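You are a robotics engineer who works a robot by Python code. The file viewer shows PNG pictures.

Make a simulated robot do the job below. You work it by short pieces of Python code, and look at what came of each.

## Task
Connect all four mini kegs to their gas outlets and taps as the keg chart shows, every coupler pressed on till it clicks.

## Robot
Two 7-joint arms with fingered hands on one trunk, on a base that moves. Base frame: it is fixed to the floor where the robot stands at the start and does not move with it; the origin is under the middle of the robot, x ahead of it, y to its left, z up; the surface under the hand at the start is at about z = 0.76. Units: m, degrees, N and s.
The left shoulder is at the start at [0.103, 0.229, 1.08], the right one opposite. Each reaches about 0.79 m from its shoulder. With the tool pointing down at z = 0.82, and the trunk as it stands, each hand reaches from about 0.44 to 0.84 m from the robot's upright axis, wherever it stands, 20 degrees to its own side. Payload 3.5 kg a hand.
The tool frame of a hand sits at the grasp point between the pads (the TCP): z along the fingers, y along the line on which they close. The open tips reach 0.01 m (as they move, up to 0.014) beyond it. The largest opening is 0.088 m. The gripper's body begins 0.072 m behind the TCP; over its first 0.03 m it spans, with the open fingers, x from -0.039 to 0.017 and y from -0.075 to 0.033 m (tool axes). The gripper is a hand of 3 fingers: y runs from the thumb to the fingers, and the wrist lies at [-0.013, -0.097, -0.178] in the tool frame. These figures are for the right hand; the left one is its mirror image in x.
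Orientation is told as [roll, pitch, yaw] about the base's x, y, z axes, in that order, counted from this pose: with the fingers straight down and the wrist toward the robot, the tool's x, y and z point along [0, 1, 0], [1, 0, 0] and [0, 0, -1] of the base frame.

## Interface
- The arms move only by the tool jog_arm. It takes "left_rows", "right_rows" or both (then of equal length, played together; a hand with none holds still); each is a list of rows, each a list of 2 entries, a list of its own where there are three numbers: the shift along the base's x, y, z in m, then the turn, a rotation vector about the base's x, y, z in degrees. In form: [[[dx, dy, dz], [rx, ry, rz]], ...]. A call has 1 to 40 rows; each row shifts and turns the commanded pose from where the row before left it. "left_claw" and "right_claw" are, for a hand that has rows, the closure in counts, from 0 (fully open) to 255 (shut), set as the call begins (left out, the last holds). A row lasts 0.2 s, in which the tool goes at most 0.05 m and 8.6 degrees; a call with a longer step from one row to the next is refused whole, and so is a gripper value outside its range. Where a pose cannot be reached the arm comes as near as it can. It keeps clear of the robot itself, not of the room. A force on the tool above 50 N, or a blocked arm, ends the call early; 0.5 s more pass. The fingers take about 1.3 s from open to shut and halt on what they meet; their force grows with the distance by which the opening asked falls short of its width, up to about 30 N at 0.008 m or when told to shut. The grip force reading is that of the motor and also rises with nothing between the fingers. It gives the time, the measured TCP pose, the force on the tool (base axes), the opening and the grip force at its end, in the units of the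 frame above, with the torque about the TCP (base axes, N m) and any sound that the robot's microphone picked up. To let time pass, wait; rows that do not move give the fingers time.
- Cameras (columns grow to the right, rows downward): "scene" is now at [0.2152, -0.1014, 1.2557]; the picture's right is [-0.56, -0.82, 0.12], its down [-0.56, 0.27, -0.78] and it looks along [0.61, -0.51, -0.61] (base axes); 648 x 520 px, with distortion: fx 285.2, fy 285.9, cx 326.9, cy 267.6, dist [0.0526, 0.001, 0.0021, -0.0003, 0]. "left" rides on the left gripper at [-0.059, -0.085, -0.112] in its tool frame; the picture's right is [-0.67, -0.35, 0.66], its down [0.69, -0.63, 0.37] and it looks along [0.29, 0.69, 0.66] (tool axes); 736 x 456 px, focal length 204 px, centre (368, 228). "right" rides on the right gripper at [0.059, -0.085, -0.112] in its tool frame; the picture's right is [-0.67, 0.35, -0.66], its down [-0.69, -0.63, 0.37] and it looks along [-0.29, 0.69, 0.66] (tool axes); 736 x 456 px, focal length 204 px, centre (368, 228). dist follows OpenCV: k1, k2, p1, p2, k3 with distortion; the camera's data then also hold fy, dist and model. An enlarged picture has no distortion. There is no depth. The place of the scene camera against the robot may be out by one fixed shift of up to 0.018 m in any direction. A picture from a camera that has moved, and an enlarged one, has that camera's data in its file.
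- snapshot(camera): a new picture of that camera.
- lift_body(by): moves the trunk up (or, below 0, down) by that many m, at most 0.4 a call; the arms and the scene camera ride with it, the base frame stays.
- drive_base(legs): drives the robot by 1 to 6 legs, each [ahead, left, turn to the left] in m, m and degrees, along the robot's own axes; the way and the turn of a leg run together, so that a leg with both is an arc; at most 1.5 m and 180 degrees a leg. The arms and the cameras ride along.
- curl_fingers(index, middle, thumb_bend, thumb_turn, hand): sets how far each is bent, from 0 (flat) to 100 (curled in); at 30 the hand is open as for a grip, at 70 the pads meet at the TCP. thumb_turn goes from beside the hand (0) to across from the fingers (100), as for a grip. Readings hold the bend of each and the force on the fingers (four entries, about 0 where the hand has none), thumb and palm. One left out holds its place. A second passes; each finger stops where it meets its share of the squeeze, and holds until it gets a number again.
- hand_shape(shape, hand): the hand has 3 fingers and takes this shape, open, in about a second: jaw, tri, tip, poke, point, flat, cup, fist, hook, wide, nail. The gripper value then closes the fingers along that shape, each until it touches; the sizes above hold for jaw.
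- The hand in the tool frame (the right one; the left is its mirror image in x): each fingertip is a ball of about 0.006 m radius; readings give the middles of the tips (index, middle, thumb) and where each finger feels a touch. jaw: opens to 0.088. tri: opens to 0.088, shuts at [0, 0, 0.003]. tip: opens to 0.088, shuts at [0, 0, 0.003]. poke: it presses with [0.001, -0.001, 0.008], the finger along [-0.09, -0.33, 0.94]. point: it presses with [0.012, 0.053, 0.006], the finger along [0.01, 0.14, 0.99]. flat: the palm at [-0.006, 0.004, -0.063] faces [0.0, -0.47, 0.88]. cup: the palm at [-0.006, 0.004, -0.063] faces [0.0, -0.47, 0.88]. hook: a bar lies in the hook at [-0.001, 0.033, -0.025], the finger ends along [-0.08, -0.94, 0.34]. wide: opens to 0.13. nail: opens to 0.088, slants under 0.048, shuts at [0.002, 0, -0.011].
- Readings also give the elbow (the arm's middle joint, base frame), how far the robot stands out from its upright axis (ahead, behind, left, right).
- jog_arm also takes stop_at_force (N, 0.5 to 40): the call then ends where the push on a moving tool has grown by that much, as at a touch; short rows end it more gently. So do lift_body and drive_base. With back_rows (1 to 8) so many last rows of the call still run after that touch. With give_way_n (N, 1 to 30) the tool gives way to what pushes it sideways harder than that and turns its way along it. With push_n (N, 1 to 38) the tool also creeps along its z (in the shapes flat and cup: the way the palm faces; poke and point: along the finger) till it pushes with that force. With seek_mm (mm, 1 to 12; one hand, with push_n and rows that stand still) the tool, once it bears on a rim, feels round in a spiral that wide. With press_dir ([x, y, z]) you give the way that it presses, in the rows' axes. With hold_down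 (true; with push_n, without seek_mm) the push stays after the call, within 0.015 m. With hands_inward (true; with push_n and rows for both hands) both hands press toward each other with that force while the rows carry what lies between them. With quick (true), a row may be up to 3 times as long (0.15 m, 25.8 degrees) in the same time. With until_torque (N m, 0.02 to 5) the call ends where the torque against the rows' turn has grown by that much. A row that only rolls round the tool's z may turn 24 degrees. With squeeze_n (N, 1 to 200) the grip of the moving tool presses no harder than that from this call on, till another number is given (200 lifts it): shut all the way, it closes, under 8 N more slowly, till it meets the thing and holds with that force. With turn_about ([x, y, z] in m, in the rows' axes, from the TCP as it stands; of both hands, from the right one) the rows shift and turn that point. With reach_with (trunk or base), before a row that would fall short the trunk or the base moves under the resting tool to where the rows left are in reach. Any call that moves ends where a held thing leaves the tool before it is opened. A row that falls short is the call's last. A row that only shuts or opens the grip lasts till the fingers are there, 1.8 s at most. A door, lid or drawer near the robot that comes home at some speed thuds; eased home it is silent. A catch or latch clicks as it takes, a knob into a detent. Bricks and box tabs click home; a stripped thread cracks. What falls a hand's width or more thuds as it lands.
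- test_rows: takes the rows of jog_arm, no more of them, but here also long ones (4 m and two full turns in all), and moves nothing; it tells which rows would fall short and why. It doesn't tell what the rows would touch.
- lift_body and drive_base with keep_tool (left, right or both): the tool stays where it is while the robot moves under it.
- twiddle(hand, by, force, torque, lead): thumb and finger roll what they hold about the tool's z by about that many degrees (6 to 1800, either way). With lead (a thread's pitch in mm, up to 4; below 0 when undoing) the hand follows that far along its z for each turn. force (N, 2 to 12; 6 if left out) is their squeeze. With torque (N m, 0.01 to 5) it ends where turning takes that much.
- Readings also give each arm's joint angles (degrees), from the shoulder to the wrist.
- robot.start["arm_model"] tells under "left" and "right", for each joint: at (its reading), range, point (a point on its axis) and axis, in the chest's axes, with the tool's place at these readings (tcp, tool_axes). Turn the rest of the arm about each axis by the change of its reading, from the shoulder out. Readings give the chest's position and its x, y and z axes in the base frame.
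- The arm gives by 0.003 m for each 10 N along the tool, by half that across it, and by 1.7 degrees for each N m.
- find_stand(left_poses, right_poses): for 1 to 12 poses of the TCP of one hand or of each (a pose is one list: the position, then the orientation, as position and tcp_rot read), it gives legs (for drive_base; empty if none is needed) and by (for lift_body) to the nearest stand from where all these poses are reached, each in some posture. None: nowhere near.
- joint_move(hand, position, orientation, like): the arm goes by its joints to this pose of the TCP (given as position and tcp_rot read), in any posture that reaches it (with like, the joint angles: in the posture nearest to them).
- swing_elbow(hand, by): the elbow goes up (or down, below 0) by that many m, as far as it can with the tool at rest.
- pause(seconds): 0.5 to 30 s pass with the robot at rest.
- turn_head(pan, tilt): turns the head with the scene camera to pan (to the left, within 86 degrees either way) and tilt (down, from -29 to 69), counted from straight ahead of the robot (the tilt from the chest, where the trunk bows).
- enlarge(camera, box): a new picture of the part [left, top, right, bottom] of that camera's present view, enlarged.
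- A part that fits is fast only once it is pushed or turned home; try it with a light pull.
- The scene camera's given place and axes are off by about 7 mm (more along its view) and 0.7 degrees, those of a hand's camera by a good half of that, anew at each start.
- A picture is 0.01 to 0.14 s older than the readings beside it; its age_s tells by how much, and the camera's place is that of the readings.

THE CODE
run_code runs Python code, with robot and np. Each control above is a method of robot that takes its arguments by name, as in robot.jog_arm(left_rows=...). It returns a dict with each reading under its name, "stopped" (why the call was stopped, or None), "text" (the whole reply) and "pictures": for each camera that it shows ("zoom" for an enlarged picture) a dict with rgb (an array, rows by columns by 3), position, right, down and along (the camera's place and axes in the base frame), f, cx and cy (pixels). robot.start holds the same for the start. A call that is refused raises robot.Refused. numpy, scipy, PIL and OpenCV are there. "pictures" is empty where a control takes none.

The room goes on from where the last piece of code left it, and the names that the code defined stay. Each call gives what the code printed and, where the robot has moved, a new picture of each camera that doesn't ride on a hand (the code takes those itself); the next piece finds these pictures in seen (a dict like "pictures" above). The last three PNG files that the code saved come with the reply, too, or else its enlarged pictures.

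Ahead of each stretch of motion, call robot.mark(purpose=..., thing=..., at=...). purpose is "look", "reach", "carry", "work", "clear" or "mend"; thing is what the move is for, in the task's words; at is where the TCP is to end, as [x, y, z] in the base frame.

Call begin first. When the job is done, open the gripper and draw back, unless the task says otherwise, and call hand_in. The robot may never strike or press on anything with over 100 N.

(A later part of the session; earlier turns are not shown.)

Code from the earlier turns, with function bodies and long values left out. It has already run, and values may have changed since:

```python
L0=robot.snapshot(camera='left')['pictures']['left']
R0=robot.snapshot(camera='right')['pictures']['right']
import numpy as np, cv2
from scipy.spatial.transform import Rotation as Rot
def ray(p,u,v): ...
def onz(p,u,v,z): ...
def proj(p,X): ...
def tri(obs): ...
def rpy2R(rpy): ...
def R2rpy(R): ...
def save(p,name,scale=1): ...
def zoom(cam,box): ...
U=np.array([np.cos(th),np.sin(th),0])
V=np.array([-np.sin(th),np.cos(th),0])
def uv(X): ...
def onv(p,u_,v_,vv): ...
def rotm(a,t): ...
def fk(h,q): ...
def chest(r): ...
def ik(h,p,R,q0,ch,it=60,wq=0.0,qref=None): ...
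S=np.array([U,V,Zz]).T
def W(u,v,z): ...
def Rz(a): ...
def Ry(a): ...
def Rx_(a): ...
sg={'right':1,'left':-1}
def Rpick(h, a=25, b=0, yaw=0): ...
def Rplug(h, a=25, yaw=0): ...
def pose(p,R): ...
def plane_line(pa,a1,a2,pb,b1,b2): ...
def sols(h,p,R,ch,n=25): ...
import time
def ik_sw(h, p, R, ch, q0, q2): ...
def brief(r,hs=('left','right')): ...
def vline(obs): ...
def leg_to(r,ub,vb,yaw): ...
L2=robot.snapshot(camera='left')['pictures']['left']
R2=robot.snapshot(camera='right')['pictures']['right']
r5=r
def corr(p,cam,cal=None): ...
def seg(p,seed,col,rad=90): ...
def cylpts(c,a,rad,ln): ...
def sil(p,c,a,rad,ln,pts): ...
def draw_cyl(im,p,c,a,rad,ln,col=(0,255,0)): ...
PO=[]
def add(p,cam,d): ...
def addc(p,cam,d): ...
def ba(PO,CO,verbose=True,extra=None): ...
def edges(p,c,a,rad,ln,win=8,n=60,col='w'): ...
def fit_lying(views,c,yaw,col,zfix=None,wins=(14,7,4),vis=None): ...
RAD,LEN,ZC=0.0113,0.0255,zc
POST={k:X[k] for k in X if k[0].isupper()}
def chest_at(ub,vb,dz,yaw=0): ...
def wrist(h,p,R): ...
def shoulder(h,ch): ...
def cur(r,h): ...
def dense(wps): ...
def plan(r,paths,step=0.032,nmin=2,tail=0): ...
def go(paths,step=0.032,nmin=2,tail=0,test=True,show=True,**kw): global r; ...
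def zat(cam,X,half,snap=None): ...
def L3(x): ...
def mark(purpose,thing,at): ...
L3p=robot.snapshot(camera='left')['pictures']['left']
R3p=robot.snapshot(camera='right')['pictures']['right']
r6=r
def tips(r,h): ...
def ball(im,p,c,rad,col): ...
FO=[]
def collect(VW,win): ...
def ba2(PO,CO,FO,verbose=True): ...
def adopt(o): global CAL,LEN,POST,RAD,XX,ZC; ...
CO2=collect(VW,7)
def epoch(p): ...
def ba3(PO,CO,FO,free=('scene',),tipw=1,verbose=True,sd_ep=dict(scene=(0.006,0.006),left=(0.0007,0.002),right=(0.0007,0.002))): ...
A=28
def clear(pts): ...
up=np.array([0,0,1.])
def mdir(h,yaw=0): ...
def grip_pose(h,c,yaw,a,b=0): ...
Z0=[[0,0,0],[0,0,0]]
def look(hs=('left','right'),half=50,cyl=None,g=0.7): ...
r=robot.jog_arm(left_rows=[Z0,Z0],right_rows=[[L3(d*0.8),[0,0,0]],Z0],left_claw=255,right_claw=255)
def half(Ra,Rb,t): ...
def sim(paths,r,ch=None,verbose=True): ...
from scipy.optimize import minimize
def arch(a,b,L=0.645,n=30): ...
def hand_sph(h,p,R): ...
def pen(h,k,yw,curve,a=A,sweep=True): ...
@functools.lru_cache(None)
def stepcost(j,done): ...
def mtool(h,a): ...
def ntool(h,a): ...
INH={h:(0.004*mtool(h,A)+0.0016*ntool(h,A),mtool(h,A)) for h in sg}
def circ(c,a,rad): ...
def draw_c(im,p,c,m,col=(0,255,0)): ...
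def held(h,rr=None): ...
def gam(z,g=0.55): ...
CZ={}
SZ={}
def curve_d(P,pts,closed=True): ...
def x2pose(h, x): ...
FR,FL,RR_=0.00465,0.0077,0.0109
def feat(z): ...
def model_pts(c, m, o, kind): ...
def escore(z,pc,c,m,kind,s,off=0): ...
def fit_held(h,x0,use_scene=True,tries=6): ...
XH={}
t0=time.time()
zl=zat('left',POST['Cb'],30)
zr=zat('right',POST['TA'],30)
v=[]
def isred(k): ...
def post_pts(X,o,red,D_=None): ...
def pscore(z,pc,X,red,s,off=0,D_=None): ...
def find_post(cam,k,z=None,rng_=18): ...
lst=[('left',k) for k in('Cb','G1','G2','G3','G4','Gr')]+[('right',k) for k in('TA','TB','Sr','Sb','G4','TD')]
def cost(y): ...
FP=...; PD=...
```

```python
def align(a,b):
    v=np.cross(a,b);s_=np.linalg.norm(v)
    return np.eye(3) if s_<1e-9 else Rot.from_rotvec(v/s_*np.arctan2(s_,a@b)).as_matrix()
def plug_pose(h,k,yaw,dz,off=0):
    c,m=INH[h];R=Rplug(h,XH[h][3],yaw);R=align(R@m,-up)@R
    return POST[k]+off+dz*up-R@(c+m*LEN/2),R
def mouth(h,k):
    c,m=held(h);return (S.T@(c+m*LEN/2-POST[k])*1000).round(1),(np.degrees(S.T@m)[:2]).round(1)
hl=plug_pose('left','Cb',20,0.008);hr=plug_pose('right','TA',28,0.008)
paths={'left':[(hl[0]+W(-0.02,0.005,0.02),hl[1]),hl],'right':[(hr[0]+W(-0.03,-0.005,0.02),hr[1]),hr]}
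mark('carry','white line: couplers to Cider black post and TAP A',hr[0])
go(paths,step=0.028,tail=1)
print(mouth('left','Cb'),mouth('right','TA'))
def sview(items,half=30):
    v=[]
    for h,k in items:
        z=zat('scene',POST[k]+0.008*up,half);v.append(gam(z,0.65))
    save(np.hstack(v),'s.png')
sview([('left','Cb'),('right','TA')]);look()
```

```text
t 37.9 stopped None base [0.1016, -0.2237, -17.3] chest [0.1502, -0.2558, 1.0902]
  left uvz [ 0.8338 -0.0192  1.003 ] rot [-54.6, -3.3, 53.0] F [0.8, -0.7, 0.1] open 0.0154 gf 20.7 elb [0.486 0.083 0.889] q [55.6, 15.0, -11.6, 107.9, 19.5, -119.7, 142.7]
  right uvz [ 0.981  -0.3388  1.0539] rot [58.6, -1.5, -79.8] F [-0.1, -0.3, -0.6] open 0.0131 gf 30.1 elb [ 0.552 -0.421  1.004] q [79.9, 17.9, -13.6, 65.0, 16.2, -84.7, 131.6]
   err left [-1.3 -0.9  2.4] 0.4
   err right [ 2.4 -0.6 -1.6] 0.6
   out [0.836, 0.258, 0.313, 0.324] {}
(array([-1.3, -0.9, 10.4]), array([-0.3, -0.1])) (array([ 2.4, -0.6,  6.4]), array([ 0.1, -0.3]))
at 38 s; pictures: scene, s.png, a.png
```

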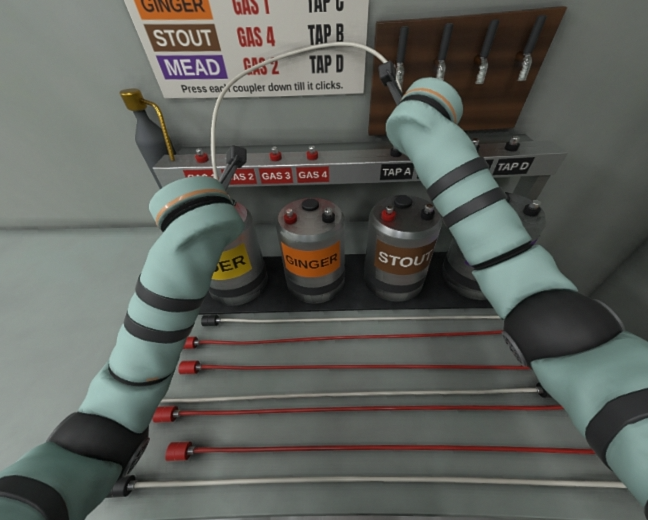

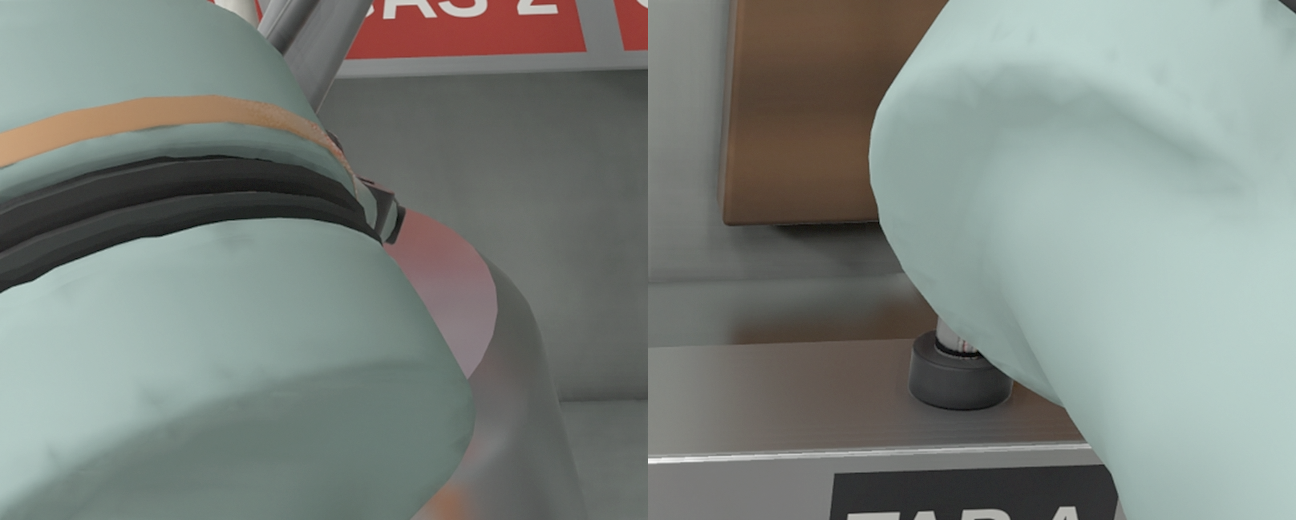

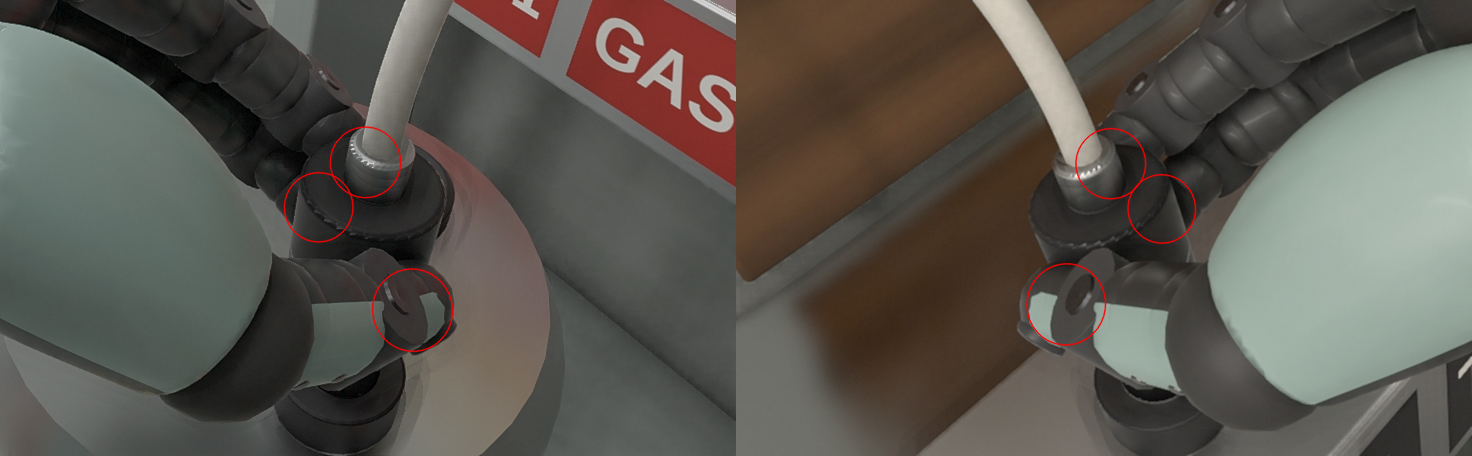

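```python
sn=robot.snapshot(camera='right');print(sn.keys());print(sn['text'])
def camT(p):
    Rc=np.array([p['right'],p['down'],p['along']]).T;u_,s_,vt=np.linalg.svd(Rc);return np.array(p['position']),u_@vt
for h,pp,rr in (('left',L0,robot.start),('right',R0,robot.start),('left',L2,r5),('right',R2,r5),('left',L3p,r6),('right',R3p,r6),('right',sn['pictures']['right'],r),('left',robot.snapshot(camera='left')['pictures']['left'],r)):
    p,R=cur(rr,h);c,Rc=camT(pp);print(h,R.T@(c-p),(R.T@Rc).T.ravel())
```

```text
dict_keys(['stopped', 'text', 'taken', 'pictures'])
taken
left [-0.0589 -0.0833 -0.1129] [-0.6695 -0.3478  0.6564  0.685  -0.6307  0.3645  0.2872  0.6937  0.6605]
right [ 0.0597 -0.0859 -0.113 ] [-0.6695  0.3494 -0.6555 -0.6863 -0.6285  0.3659 -0.2842  0.6949  0.6606]
left [-0.0584 -0.0843 -0.1112] [-0.6696 -0.3479  0.6562  0.6852 -0.6303  0.365   0.2867  0.694   0.6604]
right [ 0.0578 -0.0858 -0.1134] [-0.6717  0.3489 -0.6535 -0.6834 -0.6322  0.365  -0.2858  0.6918  0.6631]
left [-0.0595 -0.0841 -0.1122] [-0.6695 -0.3489  0.6557  0.6856 -0.6299  0.3649  0.2857  0.6939  0.661 ]
right [ 0.0583 -0.0857 -0.113 ] [-0.6723  0.345  -0.655  -0.6826 -0.6314  0.368  -0.2866  0.6945  0.66  ]
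right [ 0.0582 -0.0858 -0.1123] [-0.6691  0.3483 -0.6565 -0.6863 -0.6286  0.3659 -0.2852  0.6953  0.6597]
left [-0.0588 -0.0839 -0.1115] [-0.6696 -0.3464  0.657   0.6856 -0.6286  0.3673  0.2857  0.6963  0.6584]
at 38 s; pictures: none, as the robot has not moved
```

```python
CT={'left':(np.array([-0.0589,-0.0839,-0.1120]),np.array([[-0.6696,-0.3478,0.6563],[0.6853,-0.6299,0.3654],[0.2863,0.6945,0.6601]]).T),
'right':(np.array([0.0585,-0.0858,-0.1129]),np.array([[-0.6706,0.3479,-0.6551],[-0.6846,-0.6302,0.3662],[-0.2855,0.6941,0.6608]]).T)}
def tcp_from(p,h):
    c,Rc=camT(p);u_,s_,vt=np.linalg.svd(CT[h][1]);R=Rc@(u_@vt).T;return c-R@CT[h][0],R
def settle(hs=('left','right')):
    global r
    r=dict(r)
    for h in hs:
        p,R=tcp_from(robot.snapshot(camera=h)['pictures'][h],h);r[h+'_position']=L3(p);r[h+'_tcp_rot']=L3(R2rpy(R))
for i in range(2):
    print([uv(r[h+'_position']) for h in sg]);settle()
for h,k in(('left','Cb'),('right','TA')):
    XH[h],im=fit_held(h,XH[h],use_scene=False,tries=10);INH[h]=x2pose(h,XH[h])
    z=zat(h,POST[k]-0.01*up,30);pc=corr(z,h);im2=gam(z)
    for a in proj(pc,post_pts(POST[k],pc['position'],False)[0]): cv2.circle(im2,tuple(np.round(a).astype(int)),1,(0,255,0),-1)
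    save(np.hstack([im,im2]),h[0]+'.png');print(mouth(h,k))
```

```text
[array([ 0.981 , -0.3388,  1.0539]), array([ 0.8338, -0.0192,  1.003 ])]
[array([ 0.9813, -0.3389,  1.0534]), array([ 0.8342, -0.019 ,  1.0028])]
left in hand mm [ 2.6 -0.7 -0.5] tilt [36.1 -0.8] off [-18.  -1.] score -60.3 tipdist [15.3 14.6 14.3] along [-3.3  6.8  0.1]
(array([-3.9,  0.5, 10.3]), array([1.6, 2.2]))
right in hand mm [-2.5 -0.3 -0.1] tilt [31.6  1.6] off [-1. 16.] score -53.2 tipdist [14.5 14.6 13.9] along [-3.7  8.3 -1.5]
(array([ 2.2, -2. ,  6.1]), array([ 1.6, -2.8]))
at 38 s; pictures: l.png, r.png
```

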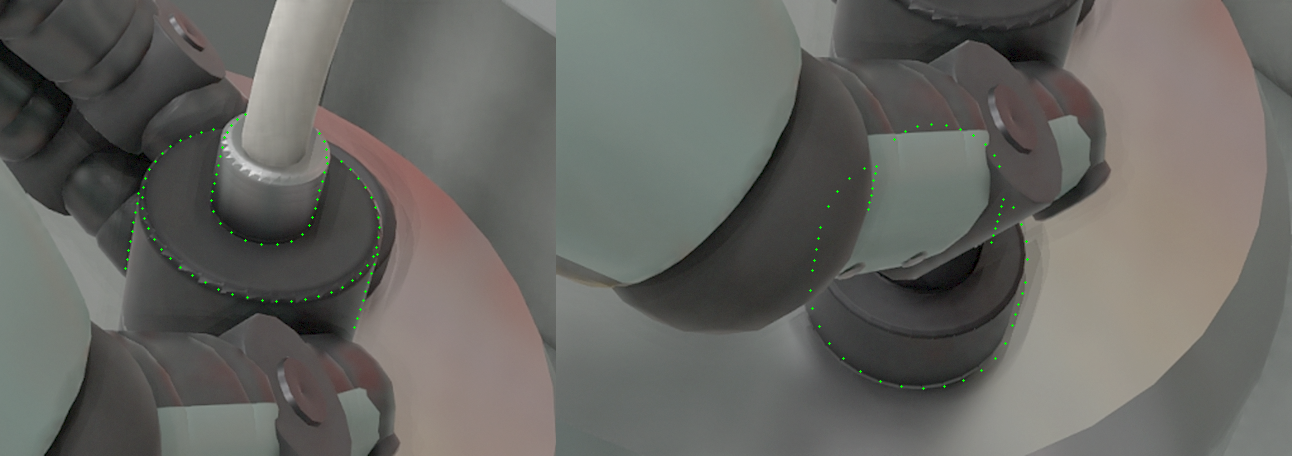

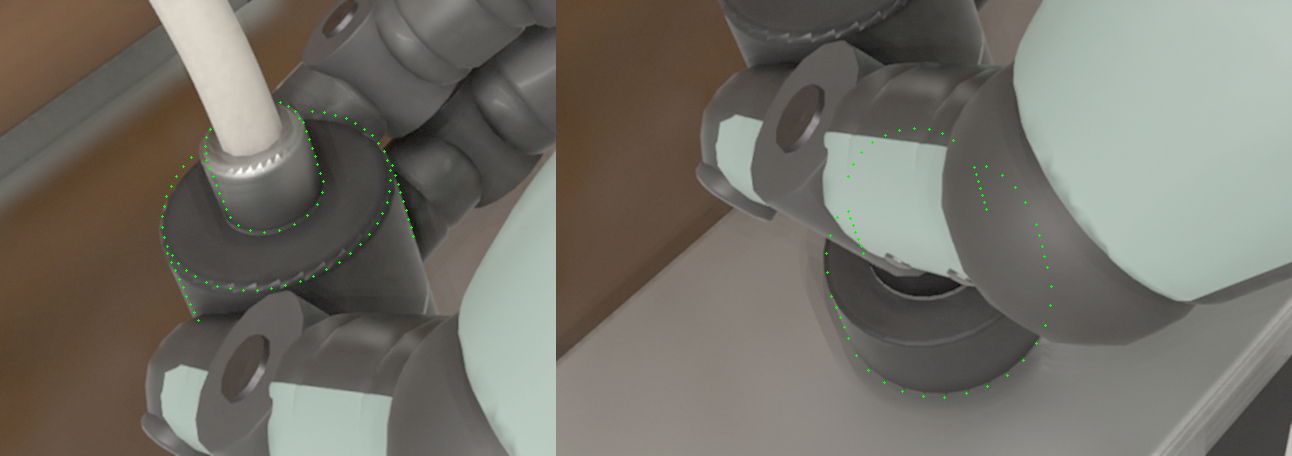

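```python
open('/workdir/f2.py','w').write('''
def fit_held(h,x0,use_scene=True,tries=6,pics=None,quiet=False):
    if pics: z,zs=pics;p,R=tcp_from(z,h)
    else:
        p,R=cur(r,h);c,m=x2pose(h,x0);c=p+R@c;m=R@m
        z=zat(h,c-m*0.008,30);p,R=tcp_from(z,h);zs=zat('scene',c,30) if use_scene else None
    pc=corr(z,h);ps=corr(zs,'scene') if zs else None;LASTP[h]=(z,zs)
    T=np.array(r[h+'_fingertips']);F=np.array(r[h+'_finger forces'])[[0,1,4]]
    sc=np.array([.001,.001,.001,4,4,6,6])
    def cost(y,s):
        x=y*sc;ct,mt=x2pose(h,x);c=p+R@ct;m=R@mt
        e=-escore(z,pc,c,m,'hand',s)
        if zs: e+=-0.7*escore(zs,ps,c,m,'scene',s if s<6 else 3,x[5:7])+0.5*((x[5:7]/12)**2).sum()
        d=np.linalg.norm(np.cross(T-ct,mt),axis=1)+0.00009*F
        e+=0.5*(((d[0]-d[1])/0.001)**2+((d[:2].mean()-d[2])/0.0012)**2)
        return e+0.5*(x[4]/8)**2+0.5*((x[3]-x0[3])/15)**2
    res=[];g=np.random.default_rng(1)
    for k in range(tries):
        y=np.r_[x0[:5],0,0]/sc+(g.normal(size=7)*[1,.5,1,1.2,.8,1,1] if k else 0)
        for s in ((6,3,1.5) if k%2==0 else (3,1.5)):
            o=minimize(cost,y,args=(s,),method='Nelder-Mead',options=dict(initial_simplex=np.vstack([y,y+np.eye(7)*s/6]),xatol=.02,fatol=.02,maxfev=500));y=o.x
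        res.append((o.fun,y*sc))
    res.sort(key=lambda a:a[0]);best=res[0]
    x=best[1];ct,mt=x2pose(h,x);c=p+R@ct;m=R@mt;ims=[]
    for zz,pp,kind,off in ((z,pc,'hand',0),(zs,ps,'scene',x[5:7])):
        if zz is None: continue
        im=gam(zz)
        for a in proj(pp,model_pts(c,m,pp['position'],kind)[0])+off: cv2.circle(im,tuple(np.round(a).astype(int)),1,(0,255,0),-1)
        ims.append(im[(im.shape[0]-456)//2:][:456,90:-90])
    mo=lambda x:((x2pose(h,x)[0]+x2pose(h,x)[1]*LEN/2)*1000).round(1)
    if not quiet:
        print(h,'in hand mm',(x[:3]*1000).round(1),'tilt',x[3:5].round(1),'off',x[5:].round(),'score',round(best[0],1),'tipdist',(np.linalg.norm(np.cross(T-ct,mt),axis=1)*1000).round(1),'along',((T-ct)@mt*1000).round(1))
        print('     mouths',[(round(a,1),mo(b).tolist(),b[3:5].round().tolist()) for a,b in res[:3]])
    return x[:5],np.hstack(ims)
''')
LASTP={};exec(open('/workdir/f2.py').read())
X2={};X1={}
for h in('left','right'):
    X2[h],im=fit_held(h,XH[h],tries=10,pics=(CZ[h],SZ[h]))
    X1[h],im1=fit_held(h,X2[h],tries=10,use_scene=False);save(np.hstack([im,im1]),h[0]+'.png')
```

```text
left in hand mm [ 1.3 -1.2 -0.9] tilt [35.4 -4.8] off [1. 7.] score -81.7 tipdist [15.4 15.7 13.6] along [-3.1  7.   2.3]
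     mouths [(np.float64(-81.7), [12.1, -2.3, 6.8], [35.0, -5.0]), (np.float64(-81.4), [12.1, -1.9, 7.6], [36.0, -5.0]), (np.float64(-81.4), [12.4, -1.5, 7.8], [35.0, -4.0])]
left in hand mm [ 2.7 -0.7 -0.3] tilt [35.7 -1.4] off [  8. -16.] score -61.4 tipdist [15.2 14.7 14.4] along [-3.7  6.4  0. ]
     mouths [(np.float64(-61.4), [13.6, -1.0, 7.5], [36.0, -1.0]), (np.float64(-61.3), [13.5, -1.1, 7.3], [36.0, -1.0]), (np.float64(-61.2), [13.5, -1.2, 7.2], [36.0, -1.0])]
right in hand mm [-2.8 -0.3  0.5] tilt [31.3 -0. ] off [-12.  13.] score -70.9 tipdist [14.3 14.9 13.8] along [-4.6  7.3 -1.6]
     mouths [(np.float64(-70.9), [-14.2, -0.3, 7.4], [31.0, -0.0]), (np.float64(-68.3), [-14.3, -0.4, 7.1], [30.0, -1.0]), (np.float64(-65.9), [-16.1, -2.3, 6.5], [26.0, -5.0])]
right in hand mm [-2.7 -1.4 -0.8] tilt [29.3 -0.5] off [17.  3.] score -57.3 tipdist [15.6 15.9 13. ] along [-4.3  7.9 -1. ]
     mouths [(np.float64(-57.3), [-14.4, -1.5, 5.7], [29.0, -1.0]), (np.float64(-54.9), [-14.8, -0.9, 7.0], [29.0, -0.0]), (np.float64(-54.5), [-14.8, -0.8, 7.3], [30.0, -0.0])]
at 38 s; pictures: l.png, r.png
```

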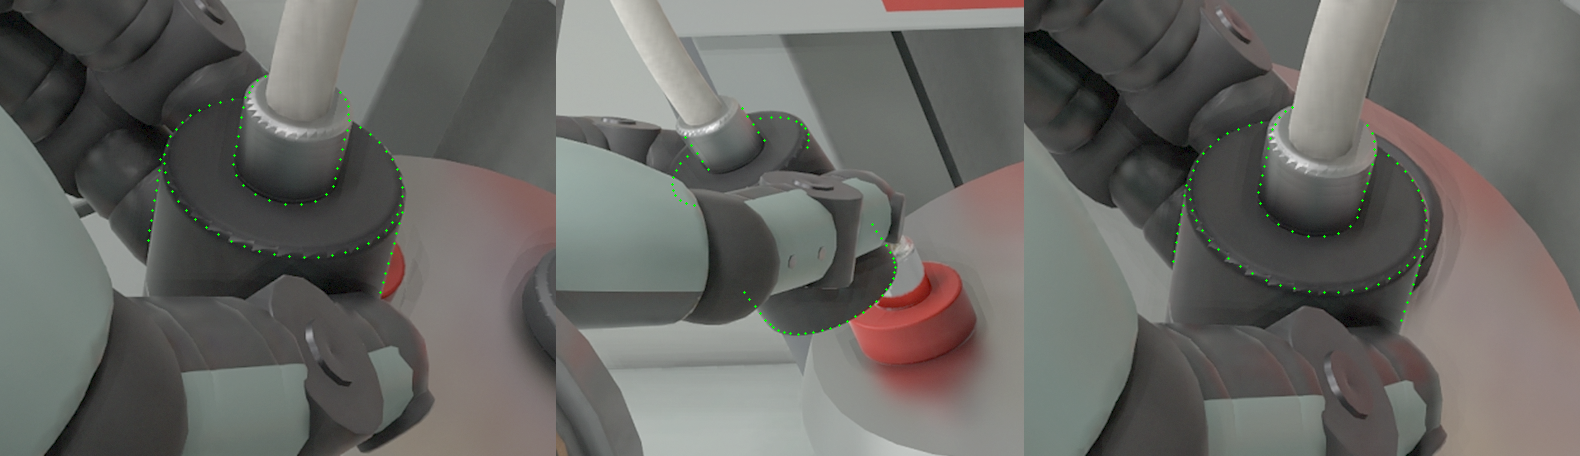

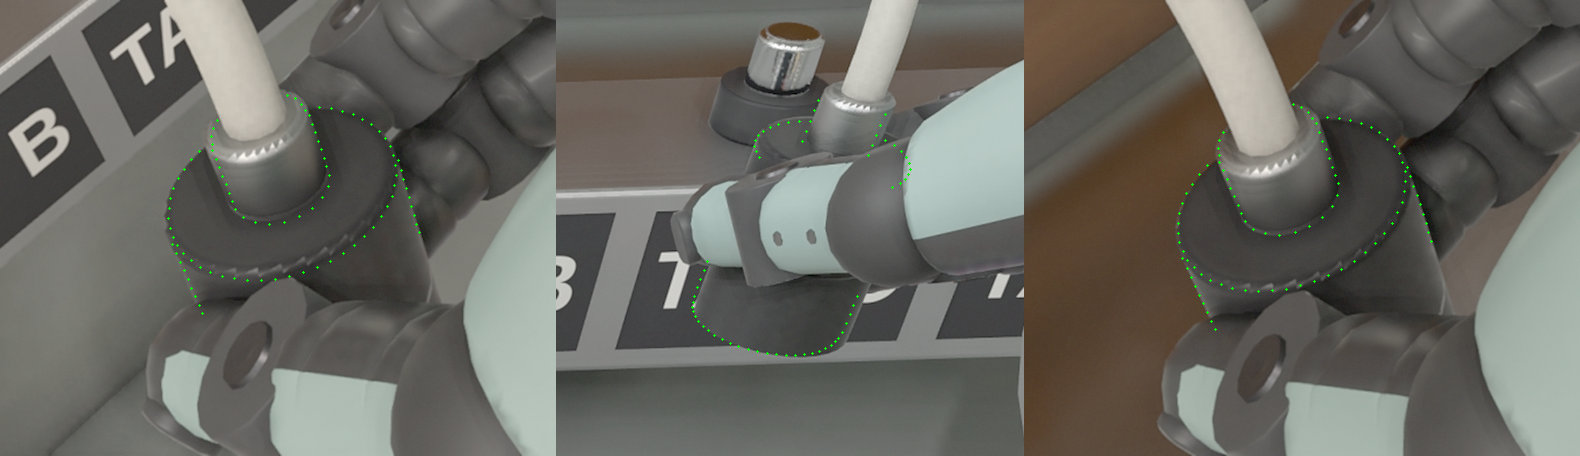

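```python
for h in sg: XH[h]=(X1[h]+X2[h])/2;INH[h]=x2pose(h,XH[h])
settle()
p1=plug_pose('right','TA',28,0.002);p2=plug_pose('right','TA',28,-0.014)
mark('work','white line coupler onto TAP A',p2[0])
go({'right':[p1,p2]},step=0.004,stop_at_force=7)
print(r['text']);settle(['right']);print(mouth('right','TA'))
look(['right'])
```

```text
t 39.9 stopped stopped in row 7 (right hand): the force on the tool changed by as much as was asked; the commanded pose now lies on the row's line, as far along as the tool got base [0.1016, -0.2237, -17.3] chest [0.15, -0.2557, 1.0902]
  right uvz [ 0.9783 -0.3373  1.0431] rot [59.5, -0.1, -79.3] F [0.5, -0.8, 0.4] open 0.0127 gf 29.8 elb [ 0.546 -0.423  0.995] q [78.2, 17.6, -13.0, 66.4, 16.3, -83.8, 131.9]
   err right [-1.6  0.7  9.6] 0.3
   out [0.834, 0.258, 0.314, 0.325] {}
t: 39.9
left_position: [0.7893, -0.2641, 1.004]
left_tcp_rot: [-54.6, -3.6, 53.2]
left_ft_force: [-0.2, 0.0, 0.0]
left_moment: [-0.01, 0.0, -0.01]
left_opening: 0.0154
left_finger_force: 20.6
left_shape: jaw
left_bend: [64.0, 63.0, 62.0, 100.0]
left_finger forces: [11.6, 9.9, 0.1, 0.0, 20.4, 0.1]
left_fingertips: [[-0.0038, 0.0142, 0.0032], [0.0087, 0.0138, 0.003], [0.0003, -0.0142, 0.0009]]
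left_touch: [[-0.0033, 0.0106, 0.0026], [0.0079, 0.0105, 0.0049], [0.0016, -0.0112, 0.0016]]
left_joint angles: [55.5, 15.1, -11.4, 108.1, 19.5, -119.9, 142.5]
left_elbow: [0.487, -0.0641, 0.8894]
right_position: [0.8337, -0.613, 1.0431]
right_tcp_rot: [59.5, -0.1, -79.3]
right_ft_force: [0.5, -0.8, 0.4]
right_moment: [0.0, 0.0, 0.0]
right_opening: 0.0127
right_finger_force: 29.8
right_shape: jaw
right_bend: [64.0, 62.0, 63.0, 100.0]
right_finger forces: [17.8, 11.5, 0.0, 0.1, 29.3, 0.1]
right_fingertips: [[0.0038, 0.0131, 0.0024], [-0.0097, 0.0145, 0.0032], [-0.0016, -0.0137, 0.0025]]
right_touch: [[0.0038, 0.0109, 0.0023], [-0.0101, 0.0114, 0.0029], [-0.0016, -0.0114, 0.0021]]
right_joint angles: [78.2, 17.6, -13.0, 66.4, 16.3, -83.8, 131.9]
right_elbow: [0.3955, -0.5667, 0.9951]
right joints allow a turn about the tool's z of: [50.0, -130.0]
trunk travel left (down, up): [-0.17, 0.284]
robot x, y, heading: [0.1016, -0.2237, -17.3]
stands out: [0.834, 0.258, 0.314, 0.325]
chest position: [0.15, -0.2557, 1.0902]
chest axes: [[0.9298, -0.2864, -0.2313], [0.2977, 0.9545, 0.0148], [0.2165, -0.0827, 0.9728]]
head pan, tilt: [-0.1, 31.9]
stopped in row 7 (right hand): the force on the tool changed by as much as was asked; the commanded pose now lies on the row's line, as far along as the tool got
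(array([-1. , -0.3, -2.4]), array([-0.3, -0.1]))
at 40 s; pictures: scene, a.png
```

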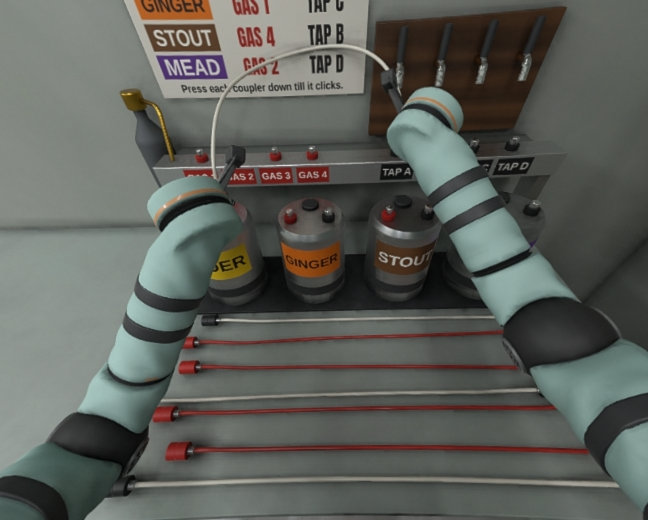

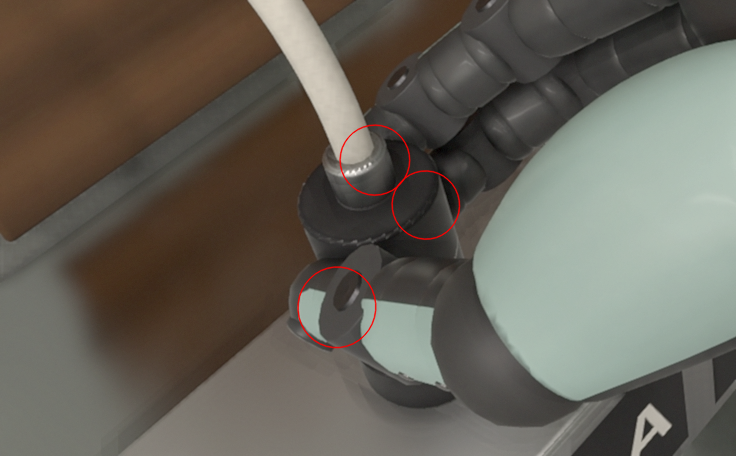

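```python
r=robot.jog_arm(right_rows=[Z0]*5,push_n=20,seek_mm=3,press_dir=[0,0,-1])
print(r['text']);settle(['right']);print(mouth('right','TA'))
look(['right'])
```

```text
t: 46.0
left_position: [0.7892, -0.2641, 1.003]
left_tcp_rot: [-54.5, -3.7, 53.3]
left_ft_force: [0.3, -0.5, 0.4]
left_mean force: [0.04, 0.15, -0.39]
left_moment: [0.02, 0.05, 0.0]
left_opening: 0.0154
left_finger_force: 21.0
left_shape: jaw
left_bend: [64.0, 63.0, 62.0, 100.0]
left_finger forces: [11.6, 9.7, 0.0, 0.1, 20.4, 0.0]
left_fingertips: [[-0.0038, 0.0142, 0.0032], [0.0087, 0.0138, 0.003], [0.0003, -0.0142, 0.0009]]
left_touch: [[-0.0039, 0.011, 0.0022], [0.0083, 0.0109, 0.0036], [0.0002, -0.0106, 0.0023]]
left_joint angles: [55.5, 15.1, -11.7, 108.0, 19.2, -119.7, 142.6]
left_elbow: [0.4851, -0.0659, 0.8876]
right_position: [0.834, -0.6147, 1.0368]
right_tcp_rot: [59.9, -1.0, -78.7]
right_ft_force: [-0.8, 2.0, 5.5]
right_mean force: [0.63, 0.14, 6.35]
right_moment: [-0.07, 0.0, 0.03]
right_opening: 0.0128
right_finger_force: 29.9
right_shape: jaw
right_bend: [65.0, 64.0, 62.0, 100.0]
right_finger forces: [17.0, 10.9, 0.1, 0.0, 29.5, 0.1]
right_fingertips: [[0.0062, 0.0122, 0.0025], [-0.0082, 0.0126, 0.0019], [0.0029, -0.0144, 0.001]]
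right_touch: [[0.0051, 0.0092, 0.0013], [-0.009, 0.0091, 0.0008], [0.0017, -0.011, 0.0029]]
right_joint angles: [76.9, 17.7, -13.2, 66.6, 14.8, -81.3, 130.9]
right_elbow: [0.392, -0.5717, 0.9879]
right joints allow a turn about the tool's z of: [50.0, -120.0]
the right tool went since the first touch: [0.0006, -0.0013, -0.0066]
trunk travel left (down, up): [-0.17, 0.284]
robot x, y, heading: [0.1016, -0.2236, -17.3]
stands out: [0.834, 0.258, 0.315, 0.327]
chest position: [0.1496, -0.2547, 1.0911]
chest axes: [[0.93, -0.2866, -0.2301], [0.2977, 0.9546, 0.0141], [0.2157, -0.0816, 0.9731]]
head pan, tilt: [-0.1, 31.9]
heard: snap
stopped in row 5 (right hand): it sank and bears again, or is held from two sides; the commanded pose is now the measured one
(array([ -1. ,  -0.1, -11. ]), array([ 0.4, -0.8]))
at 46 s; pictures: scene, a.png
```

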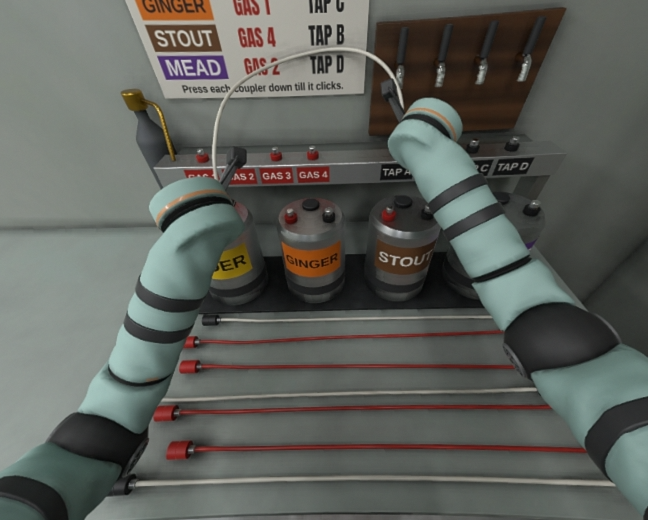

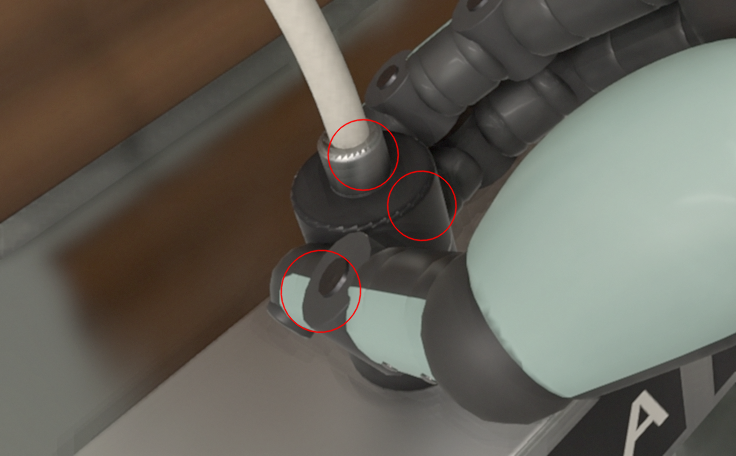

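```python
def pull(h,k,N=5):
    global r
    f0=max(0,r[h+'_ft_force'][2]);z0=r[h+'_position'][2]
    r=robot.jog_arm(**{h+'_rows':[[[0,0,0.002],[0,0,0]]]*5},stop_at_force=float(f0+N))
    print('pull:',r['stopped'],r[h+'_ft_force'],'rose mm',round((r[h+'_position'][2]-z0)*1000,1),'heard',r.get('heard'),r[h+'_fingertips']);settle([h]);print(mouth(h,k))
mark('work','light pull on the coupler at TAP A',cur(r,'right')[0]+0.003*up)
pull('right','TA')
x,im=fit_held('right',XH['right'],use_scene=False);save(im,'b.png')
c,m=x2pose('right',x);p,R=cur(r,'right');print((S.T@(p+R@(c+m*LEN/2)-POST['TA'])*1000).round(1),np.degrees(S.T@R@m))
look(['right'])
```

```text
pull: stopped in row 5 (right hand): the force on the tool changed by as much as was asked; the commanded pose now lies on the row's line, as far along as the tool got [-3.2, 2.6, -3.5] rose mm 1.0 heard None [[0.0064, 0.0106, 0.0028], [-0.0084, 0.0126, 0.003], [0.0012, -0.0133, 0.0015]]
(array([ 0.2,  0.4, -8.2]), array([ 0.3, -0.6]))
right in hand mm [-3.1 -0.7 -0.1] tilt [31.3 -2.8] off [ 1. -3.] score -54.3 tipdist [13.3 13.6 13.2] along [-7.1  5.5 -2.2]
     mouths [(np.float64(-54.3), [-14.5, -1.4, 6.8], [31.0, -3.0]), (np.float64(-54.2), [-14.5, -1.3, 6.9], [31.0, -3.0]), (np.float64(-53.7), [-14.5, -1.5, 6.9], [31.0, -3.0])]
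[ 0.1  0.9 -8.5] [ -0.0349   2.0653 -57.2585]
at 48 s; pictures: scene, b.png, a.png
```

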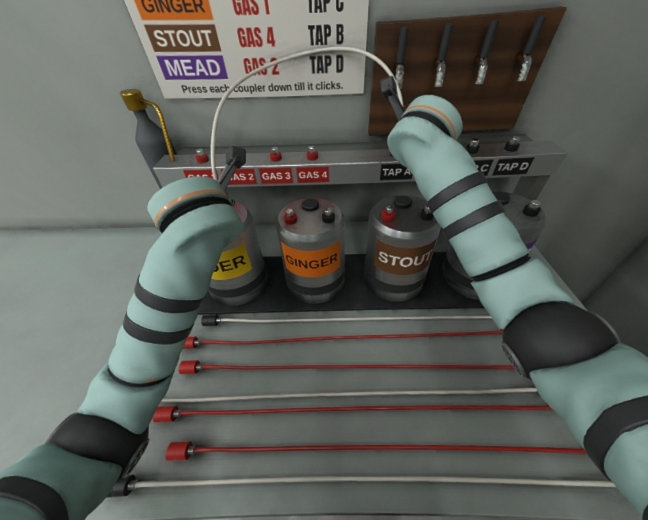

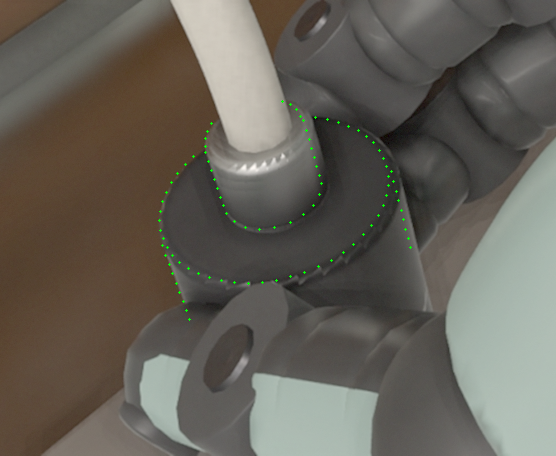

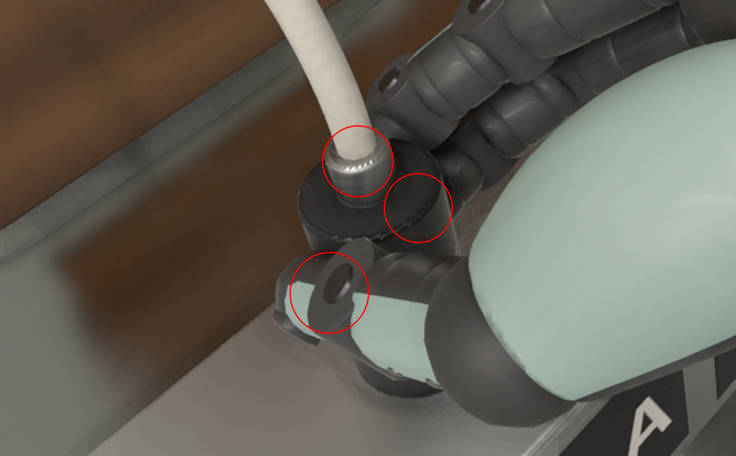

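```python
settle(['left'])
x,im=fit_held('left',XH['left'],use_scene=False);XH['left']=(XH['left']+x)/2;INH['left']=x2pose('left',XH['left'])
p1=plug_pose('left','Cb',20,0.003);p2=plug_pose('left','Cb',20,-0.020)
mark('work','white line coupler onto Cider black post',plug_pose('left','Cb',20,-0.010)[0])
go({'left':[p1,p2]},step=0.004,stop_at_force=18,tail=1)
print('heard',r.get('heard'),r['left_fingertips'],r['left_finger forces']);settle(['left']);print(mouth('left','Cb'))
look(['left'])
```

```text
left in hand mm [ 2.  -0.8 -0.2] tilt [35.5 -2.4] off [  8. -10.] score -57.8 tipdist [16.5 14.6 14.4] along [-4.4  7.6 -1.2]
     mouths [(np.float64(-57.8), [12.8, -1.4, 7.6], [36.0, -2.0]), (np.float64(-57.2), [12.7, -1.3, 7.9], [37.0, -3.0]), (np.float64(-54.3), [13.3, -1.9, 7.2], [33.0, -6.0])]
t 50.4 stopped stopped in row 11 (left hand): the force on the tool changed by as much as was asked; the commanded pose now lies on the row's line, as far along as the tool got base [0.1016, -0.2237, -17.3] chest [0.1495, -0.2572, 1.0907]
  left uvz [ 0.8363 -0.0179  0.9813] rot [-55.0, -3.0, 52.9] F [-3.4, -2.5, 2.4] open 0.0144 gf 29.9 elb [0.475 0.09  0.882] q [53.0, 15.8, -12.8, 107.0, 17.3, -114.9, 142.9]
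   err left [-1.9  0.7  9.2] 0.6
   out [0.834, 0.258, 0.321, 0.326] {'heard': 'snap'}
heard snap [[-0.0082, 0.0119, 0.0028], [0.0104, 0.0115, 0.002], [-0.0034, -0.0145, 0.0026]] [15.3, 11.6, 0.0, 0.0, 28.7, 0.0]
(array([ -0.9,  -1.1, -10.6]), array([0.7, 0. ]))
at 50 s; pictures: scene, a.png
```

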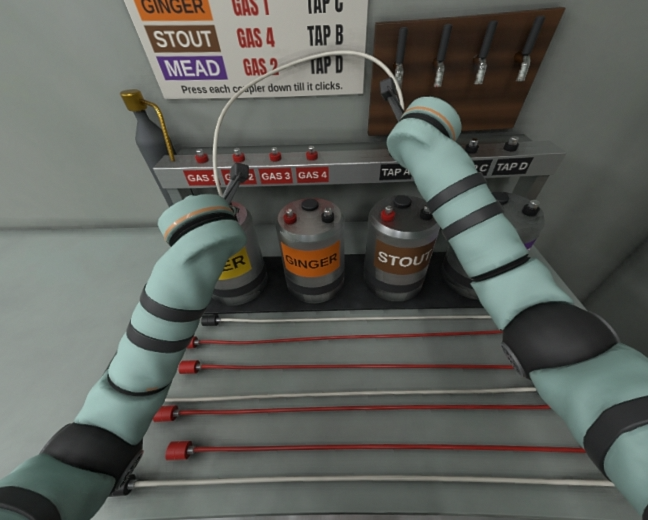

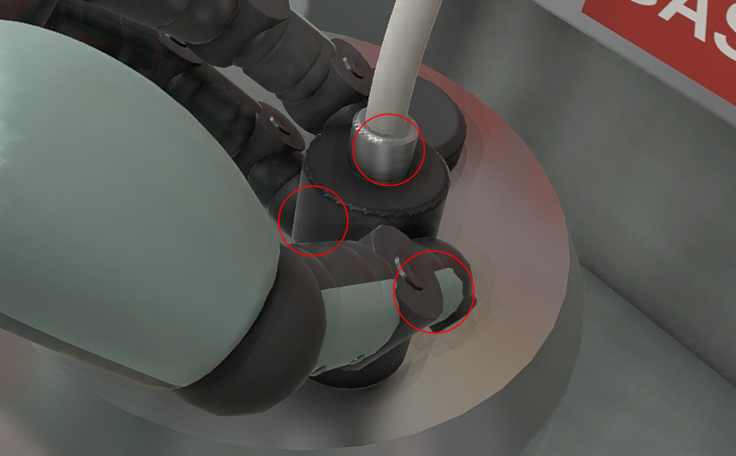

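```python
mark('work','light pull on the coupler at Cider black post',cur(r,'left')[0]+0.003*up)
pull('left','Cb')
```

```text
pull: stopped in row 4 (left hand): the force on the tool changed by as much as was asked; the commanded pose now lies on the row's line, as far along as the tool got [-2.7, -2.2, -2.1] rose mm 0.8 heard None [[-0.0082, 0.0119, 0.0028], [0.0095, 0.0133, 0.0015], [-0.0034, -0.0144, 0.0017]]
(array([-1.9, -0.8, -9.3]), array([0.5, 0. ]))
at 52 s; pictures: scene
```

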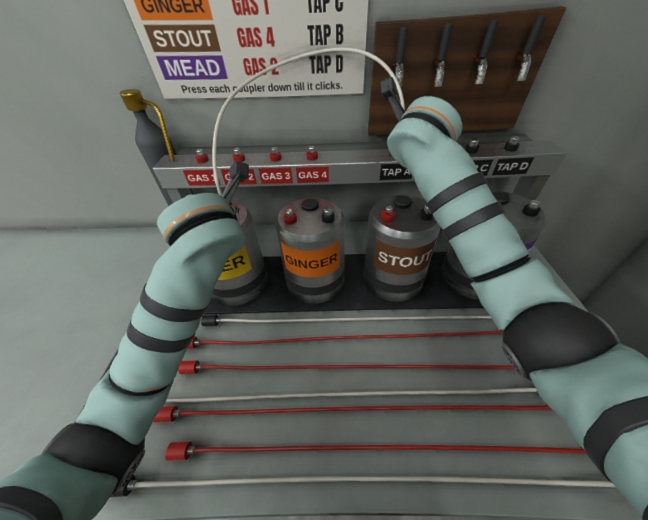

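```python
def back(h,d,lift=0.0):
    p,R=cur(r,h);return p-d*R[:,2]+lift*up,R
mark('clear','white line on Cider and TAP A',back('right',0.07)[0])
r=robot.jog_arm(left_rows=[Z0],right_rows=[Z0],left_claw=150,right_claw=150);brief(r);settle()
go({'left':[back('left',0.07)],'right':[back('right',0.07)]},step=0.025)
settle()
def seated(items,name='a.png',half=26):
    v=[]
    for cam,k in items:
        z=zat(cam,POST[k]+0.002*up,half);im=gam(z,0.6);pc=corr(z,cam)
        if cam!='scene':
            for a in proj(pc,model_pts(POST[k]+(LEN/2-0.0095)*up,-up,pc['position'],'scene')[0]): cv2.circle(im,tuple(np.round(a).astype(int)),1,(0,255,0),-1)
        y=(im.shape[0]-456)//2;x=(im.shape[1]-400)//2;v.append(im[y:y+456,x:x+400])
    save(np.hstack(v),name)
seated([('left','Cb'),('right','TA'),('scene','Cb'),('scene','TA')])
```

```text
t 53.8 stopped None base [0.1016, -0.2237, -17.3] chest [0.1509, -0.257, 1.0903]
  left uvz [ 0.8363 -0.0186  0.9835] rot [-54.9, -3.0, 52.9] F [0.2, -0.2, 0.7] open 0.0367 gf 0.0 elb [0.474 0.088 0.883] q [53.2, 15.3, -12.6, 107.1, 17.1, -115.3, 142.6]
  right uvz [ 0.9788 -0.3379  1.0384] rot [59.9, -0.9, -78.8] F [0.3, -0.3, -0.4] open 0.0354 gf 0.1 elb [ 0.545 -0.427  0.992] q [77.0, 17.5, -12.8, 66.8, 14.7, -81.7, 130.8]
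t 55.7 stopped None base [0.1016, -0.2237, -17.3] chest [0.1507, -0.2571, 1.0901]
  left uvz [ 0.7796 -0.0001  1.023 ] rot [-54.9, -3.0, 52.9] F [0.0, -0.4, 0.2] open 0.0367 gf 0.0 elb [0.463 0.071 0.869] q [51.3, 10.6, -5.8, 121.5, 21.8, -129.3, 138.0]
  right uvz [ 0.926  -0.367   1.0736] rot [59.8, -1.0, -78.8] F [-0.8, 0.0, -0.1] open 0.0354 gf 0.0 elb [ 0.534 -0.443  0.966] q [71.6, 18.2, -5.9, 85.7, 21.6, -97.7, 128.4]
   err left [-2.5  1.9 -0.2] 0.2
   err right [-0.5  0.1  0.2] 0.0
   out [0.788, 0.258, 0.299, 0.336] {}
at 56 s; pictures: scene, a.png
```

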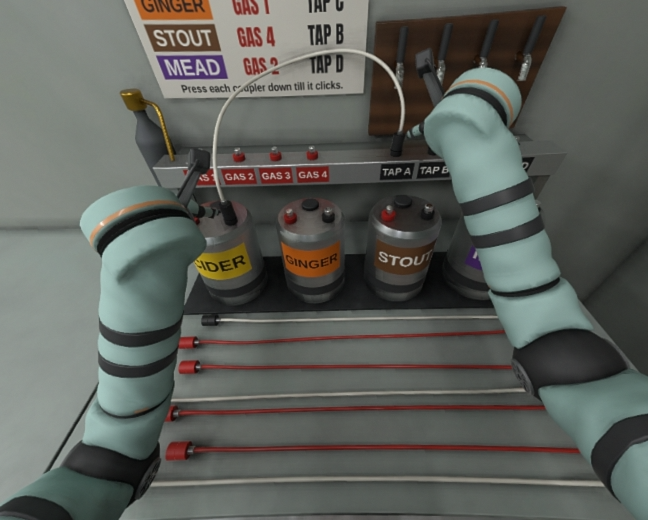

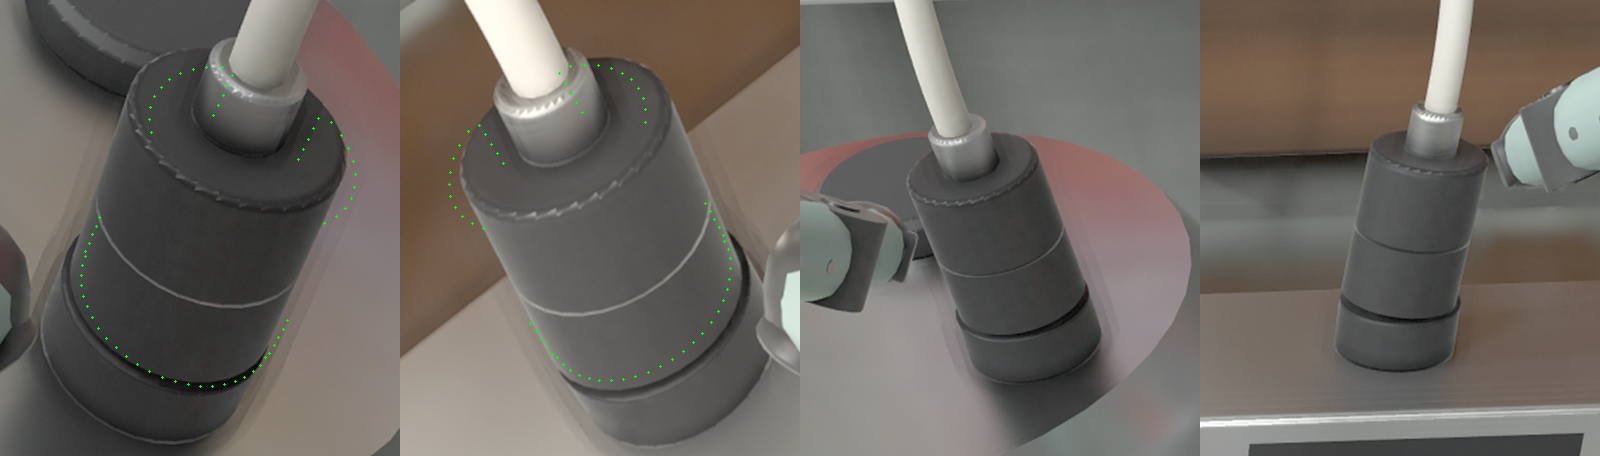

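```python
def seat_pts(c,m,o):
    d=o-c;e1=d-(d@m)*m;D=np.linalg.norm(e1);e1/=D;e2=np.cross(m,e1);P=[];T=[]
    def ring(cc,rad,ang):
        ang=np.radians(ang);P.append(cc+rad*(np.outer(np.cos(ang),e1)+np.outer(np.sin(ang),e2)));T.append(np.outer(-np.sin(ang),e1)+np.outer(np.cos(ang),e2))
    def side(c0,ts,rad):
        a=np.arccos(rad/D)
        for s in (1,-1): P.append(c0+np.outer(ts,m)+rad*(np.cos(a)*e1+s*np.sin(a)*e2));T.append(np.tile(m,(len(ts),1)))
    top=c-m*LEN/2
    ring(top+0.0003*m,RR_,np.linspace(-145,145,36));side(top,np.linspace(0.001,0.024,14),RAD);side(top,-np.linspace(0.0005,FL-0.0005,5),FR);ring(c+m*LEN/2,RAD-0.0001,np.linspace(-75,75,16))
    return np.vstack(P),np.vstack(T)
def gscore(z,pc,P,T,s,off=0):
    a=proj(pc,P)+off;t=proj(pc,P+1e-4*T)+off-a;t/=np.linalg.norm(t,axis=1)[:,None]
    gx,gy=feat(z)[s];x=a[:,0].astype(np.float32)[None];y=a[:,1].astype(np.float32)[None]
    GX=cv2.remap(gx,x,y,cv2.INTER_LINEAR)[0];GY=cv2.remap(gy,x,y,cv2.INTER_LINEAR)[0]
    g=np.maximum(0,np.linalg.norm(GX*t[:,1:2]-GY*t[:,0:1],axis=1)-np.linalg.norm(GX*t[:,0:1]+GY*t[:,1:2],axis=1));return np.sum(g/(g+0.05))
def fit_seated(k,cams,quiet=False):
    Zs=[zat(c,POST[k]+0.002*up,26) for c in cams];Pc=[corr(z,c) for z,c in zip(Zs,cams)];offs=[]
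    for z,pc in zip(Zs,Pc):
        P,T=post_pts(POST[k],pc['position'],isred(k));P,T=P[24:48],T[24:48]
        g=[(gscore(z,pc,P,T,1.5,np.array([a,b]))-0.002*(a*a+b*b),a,b) for a in range(-26,27) for b in range(-26,27,1) if (a+b)%2==0];offs.append(np.array(max(g)[1:],float))
    def pose_(y):
        m=-up+np.radians(y[3]*2)*U+np.radians(y[4]*2)*V;m/=np.linalg.norm(m);return POST[k]+W(y[0]*.0005,y[1]*.0005,-0.010+y[2]*.001)-m*LEN/2,m
    def cost(y,s):
        c,m=pose_(y);return -sum(gscore(z,pc,*seat_pts(c,m,pc['position']),s,o) for z,pc,o in zip(Zs,Pc,offs))+0.5*(y[:2]**2).sum()
    best=None;g=np.random.default_rng(0)
    for t in range(4):
        y=g.normal(size=5)*(t>0)
        for s in (6,3,1.5): o=minimize(cost,y,args=(s,),method='Nelder-Mead',options=dict(initial_simplex=np.vstack([y,y+np.eye(5)*s/6]),xatol=.02,fatol=.02));y=o.x
        if best is None or o.fun<best[0]: best=(o.fun,y)
    y=best[1];c,m=pose_(y);print(k,'mouth mm',(S.T@(c+m*LEN/2-POST[k])*1000).round(1),'top leans (u,v) deg',(-2*y[3:]).round(1),'offs',offs)
    v=[]
    for z,pc,o in zip(Zs,Pc,offs):
        im=gam(z,0.6)
        for a in np.vstack([proj(pc,seat_pts(c,m,pc['position'])[0]),proj(pc,post_pts(POST[k],pc['position'],isred(k))[0][24:48])])+o: cv2.circle(im,tuple(np.round(a).astype(int)),1,(0,255,0),-1)
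        y0=(im.shape[0]-456)//2;x0=(im.shape[1]-400)//2;v.append(im[y0:y0+456,x0:x0+400])
    return np.hstack(v)
save(np.hstack([fit_seated('Cb',['left','scene']),fit_seated('TA',['right','scene'])]),'a.png')
```

```text
Cb mouth mm [ -1.   -0.5 -10.8] top leans (u,v) deg [1. 3.] offs [array([ -3., -15.]), array([-5., -1.])]
TA mouth mm [ 0.2  0.  -9.5] top leans (u,v) deg [ 1.2 -3.6] offs [array([ 1., -1.]), array([2., 0.])]
at 56 s; pictures: a.png
```

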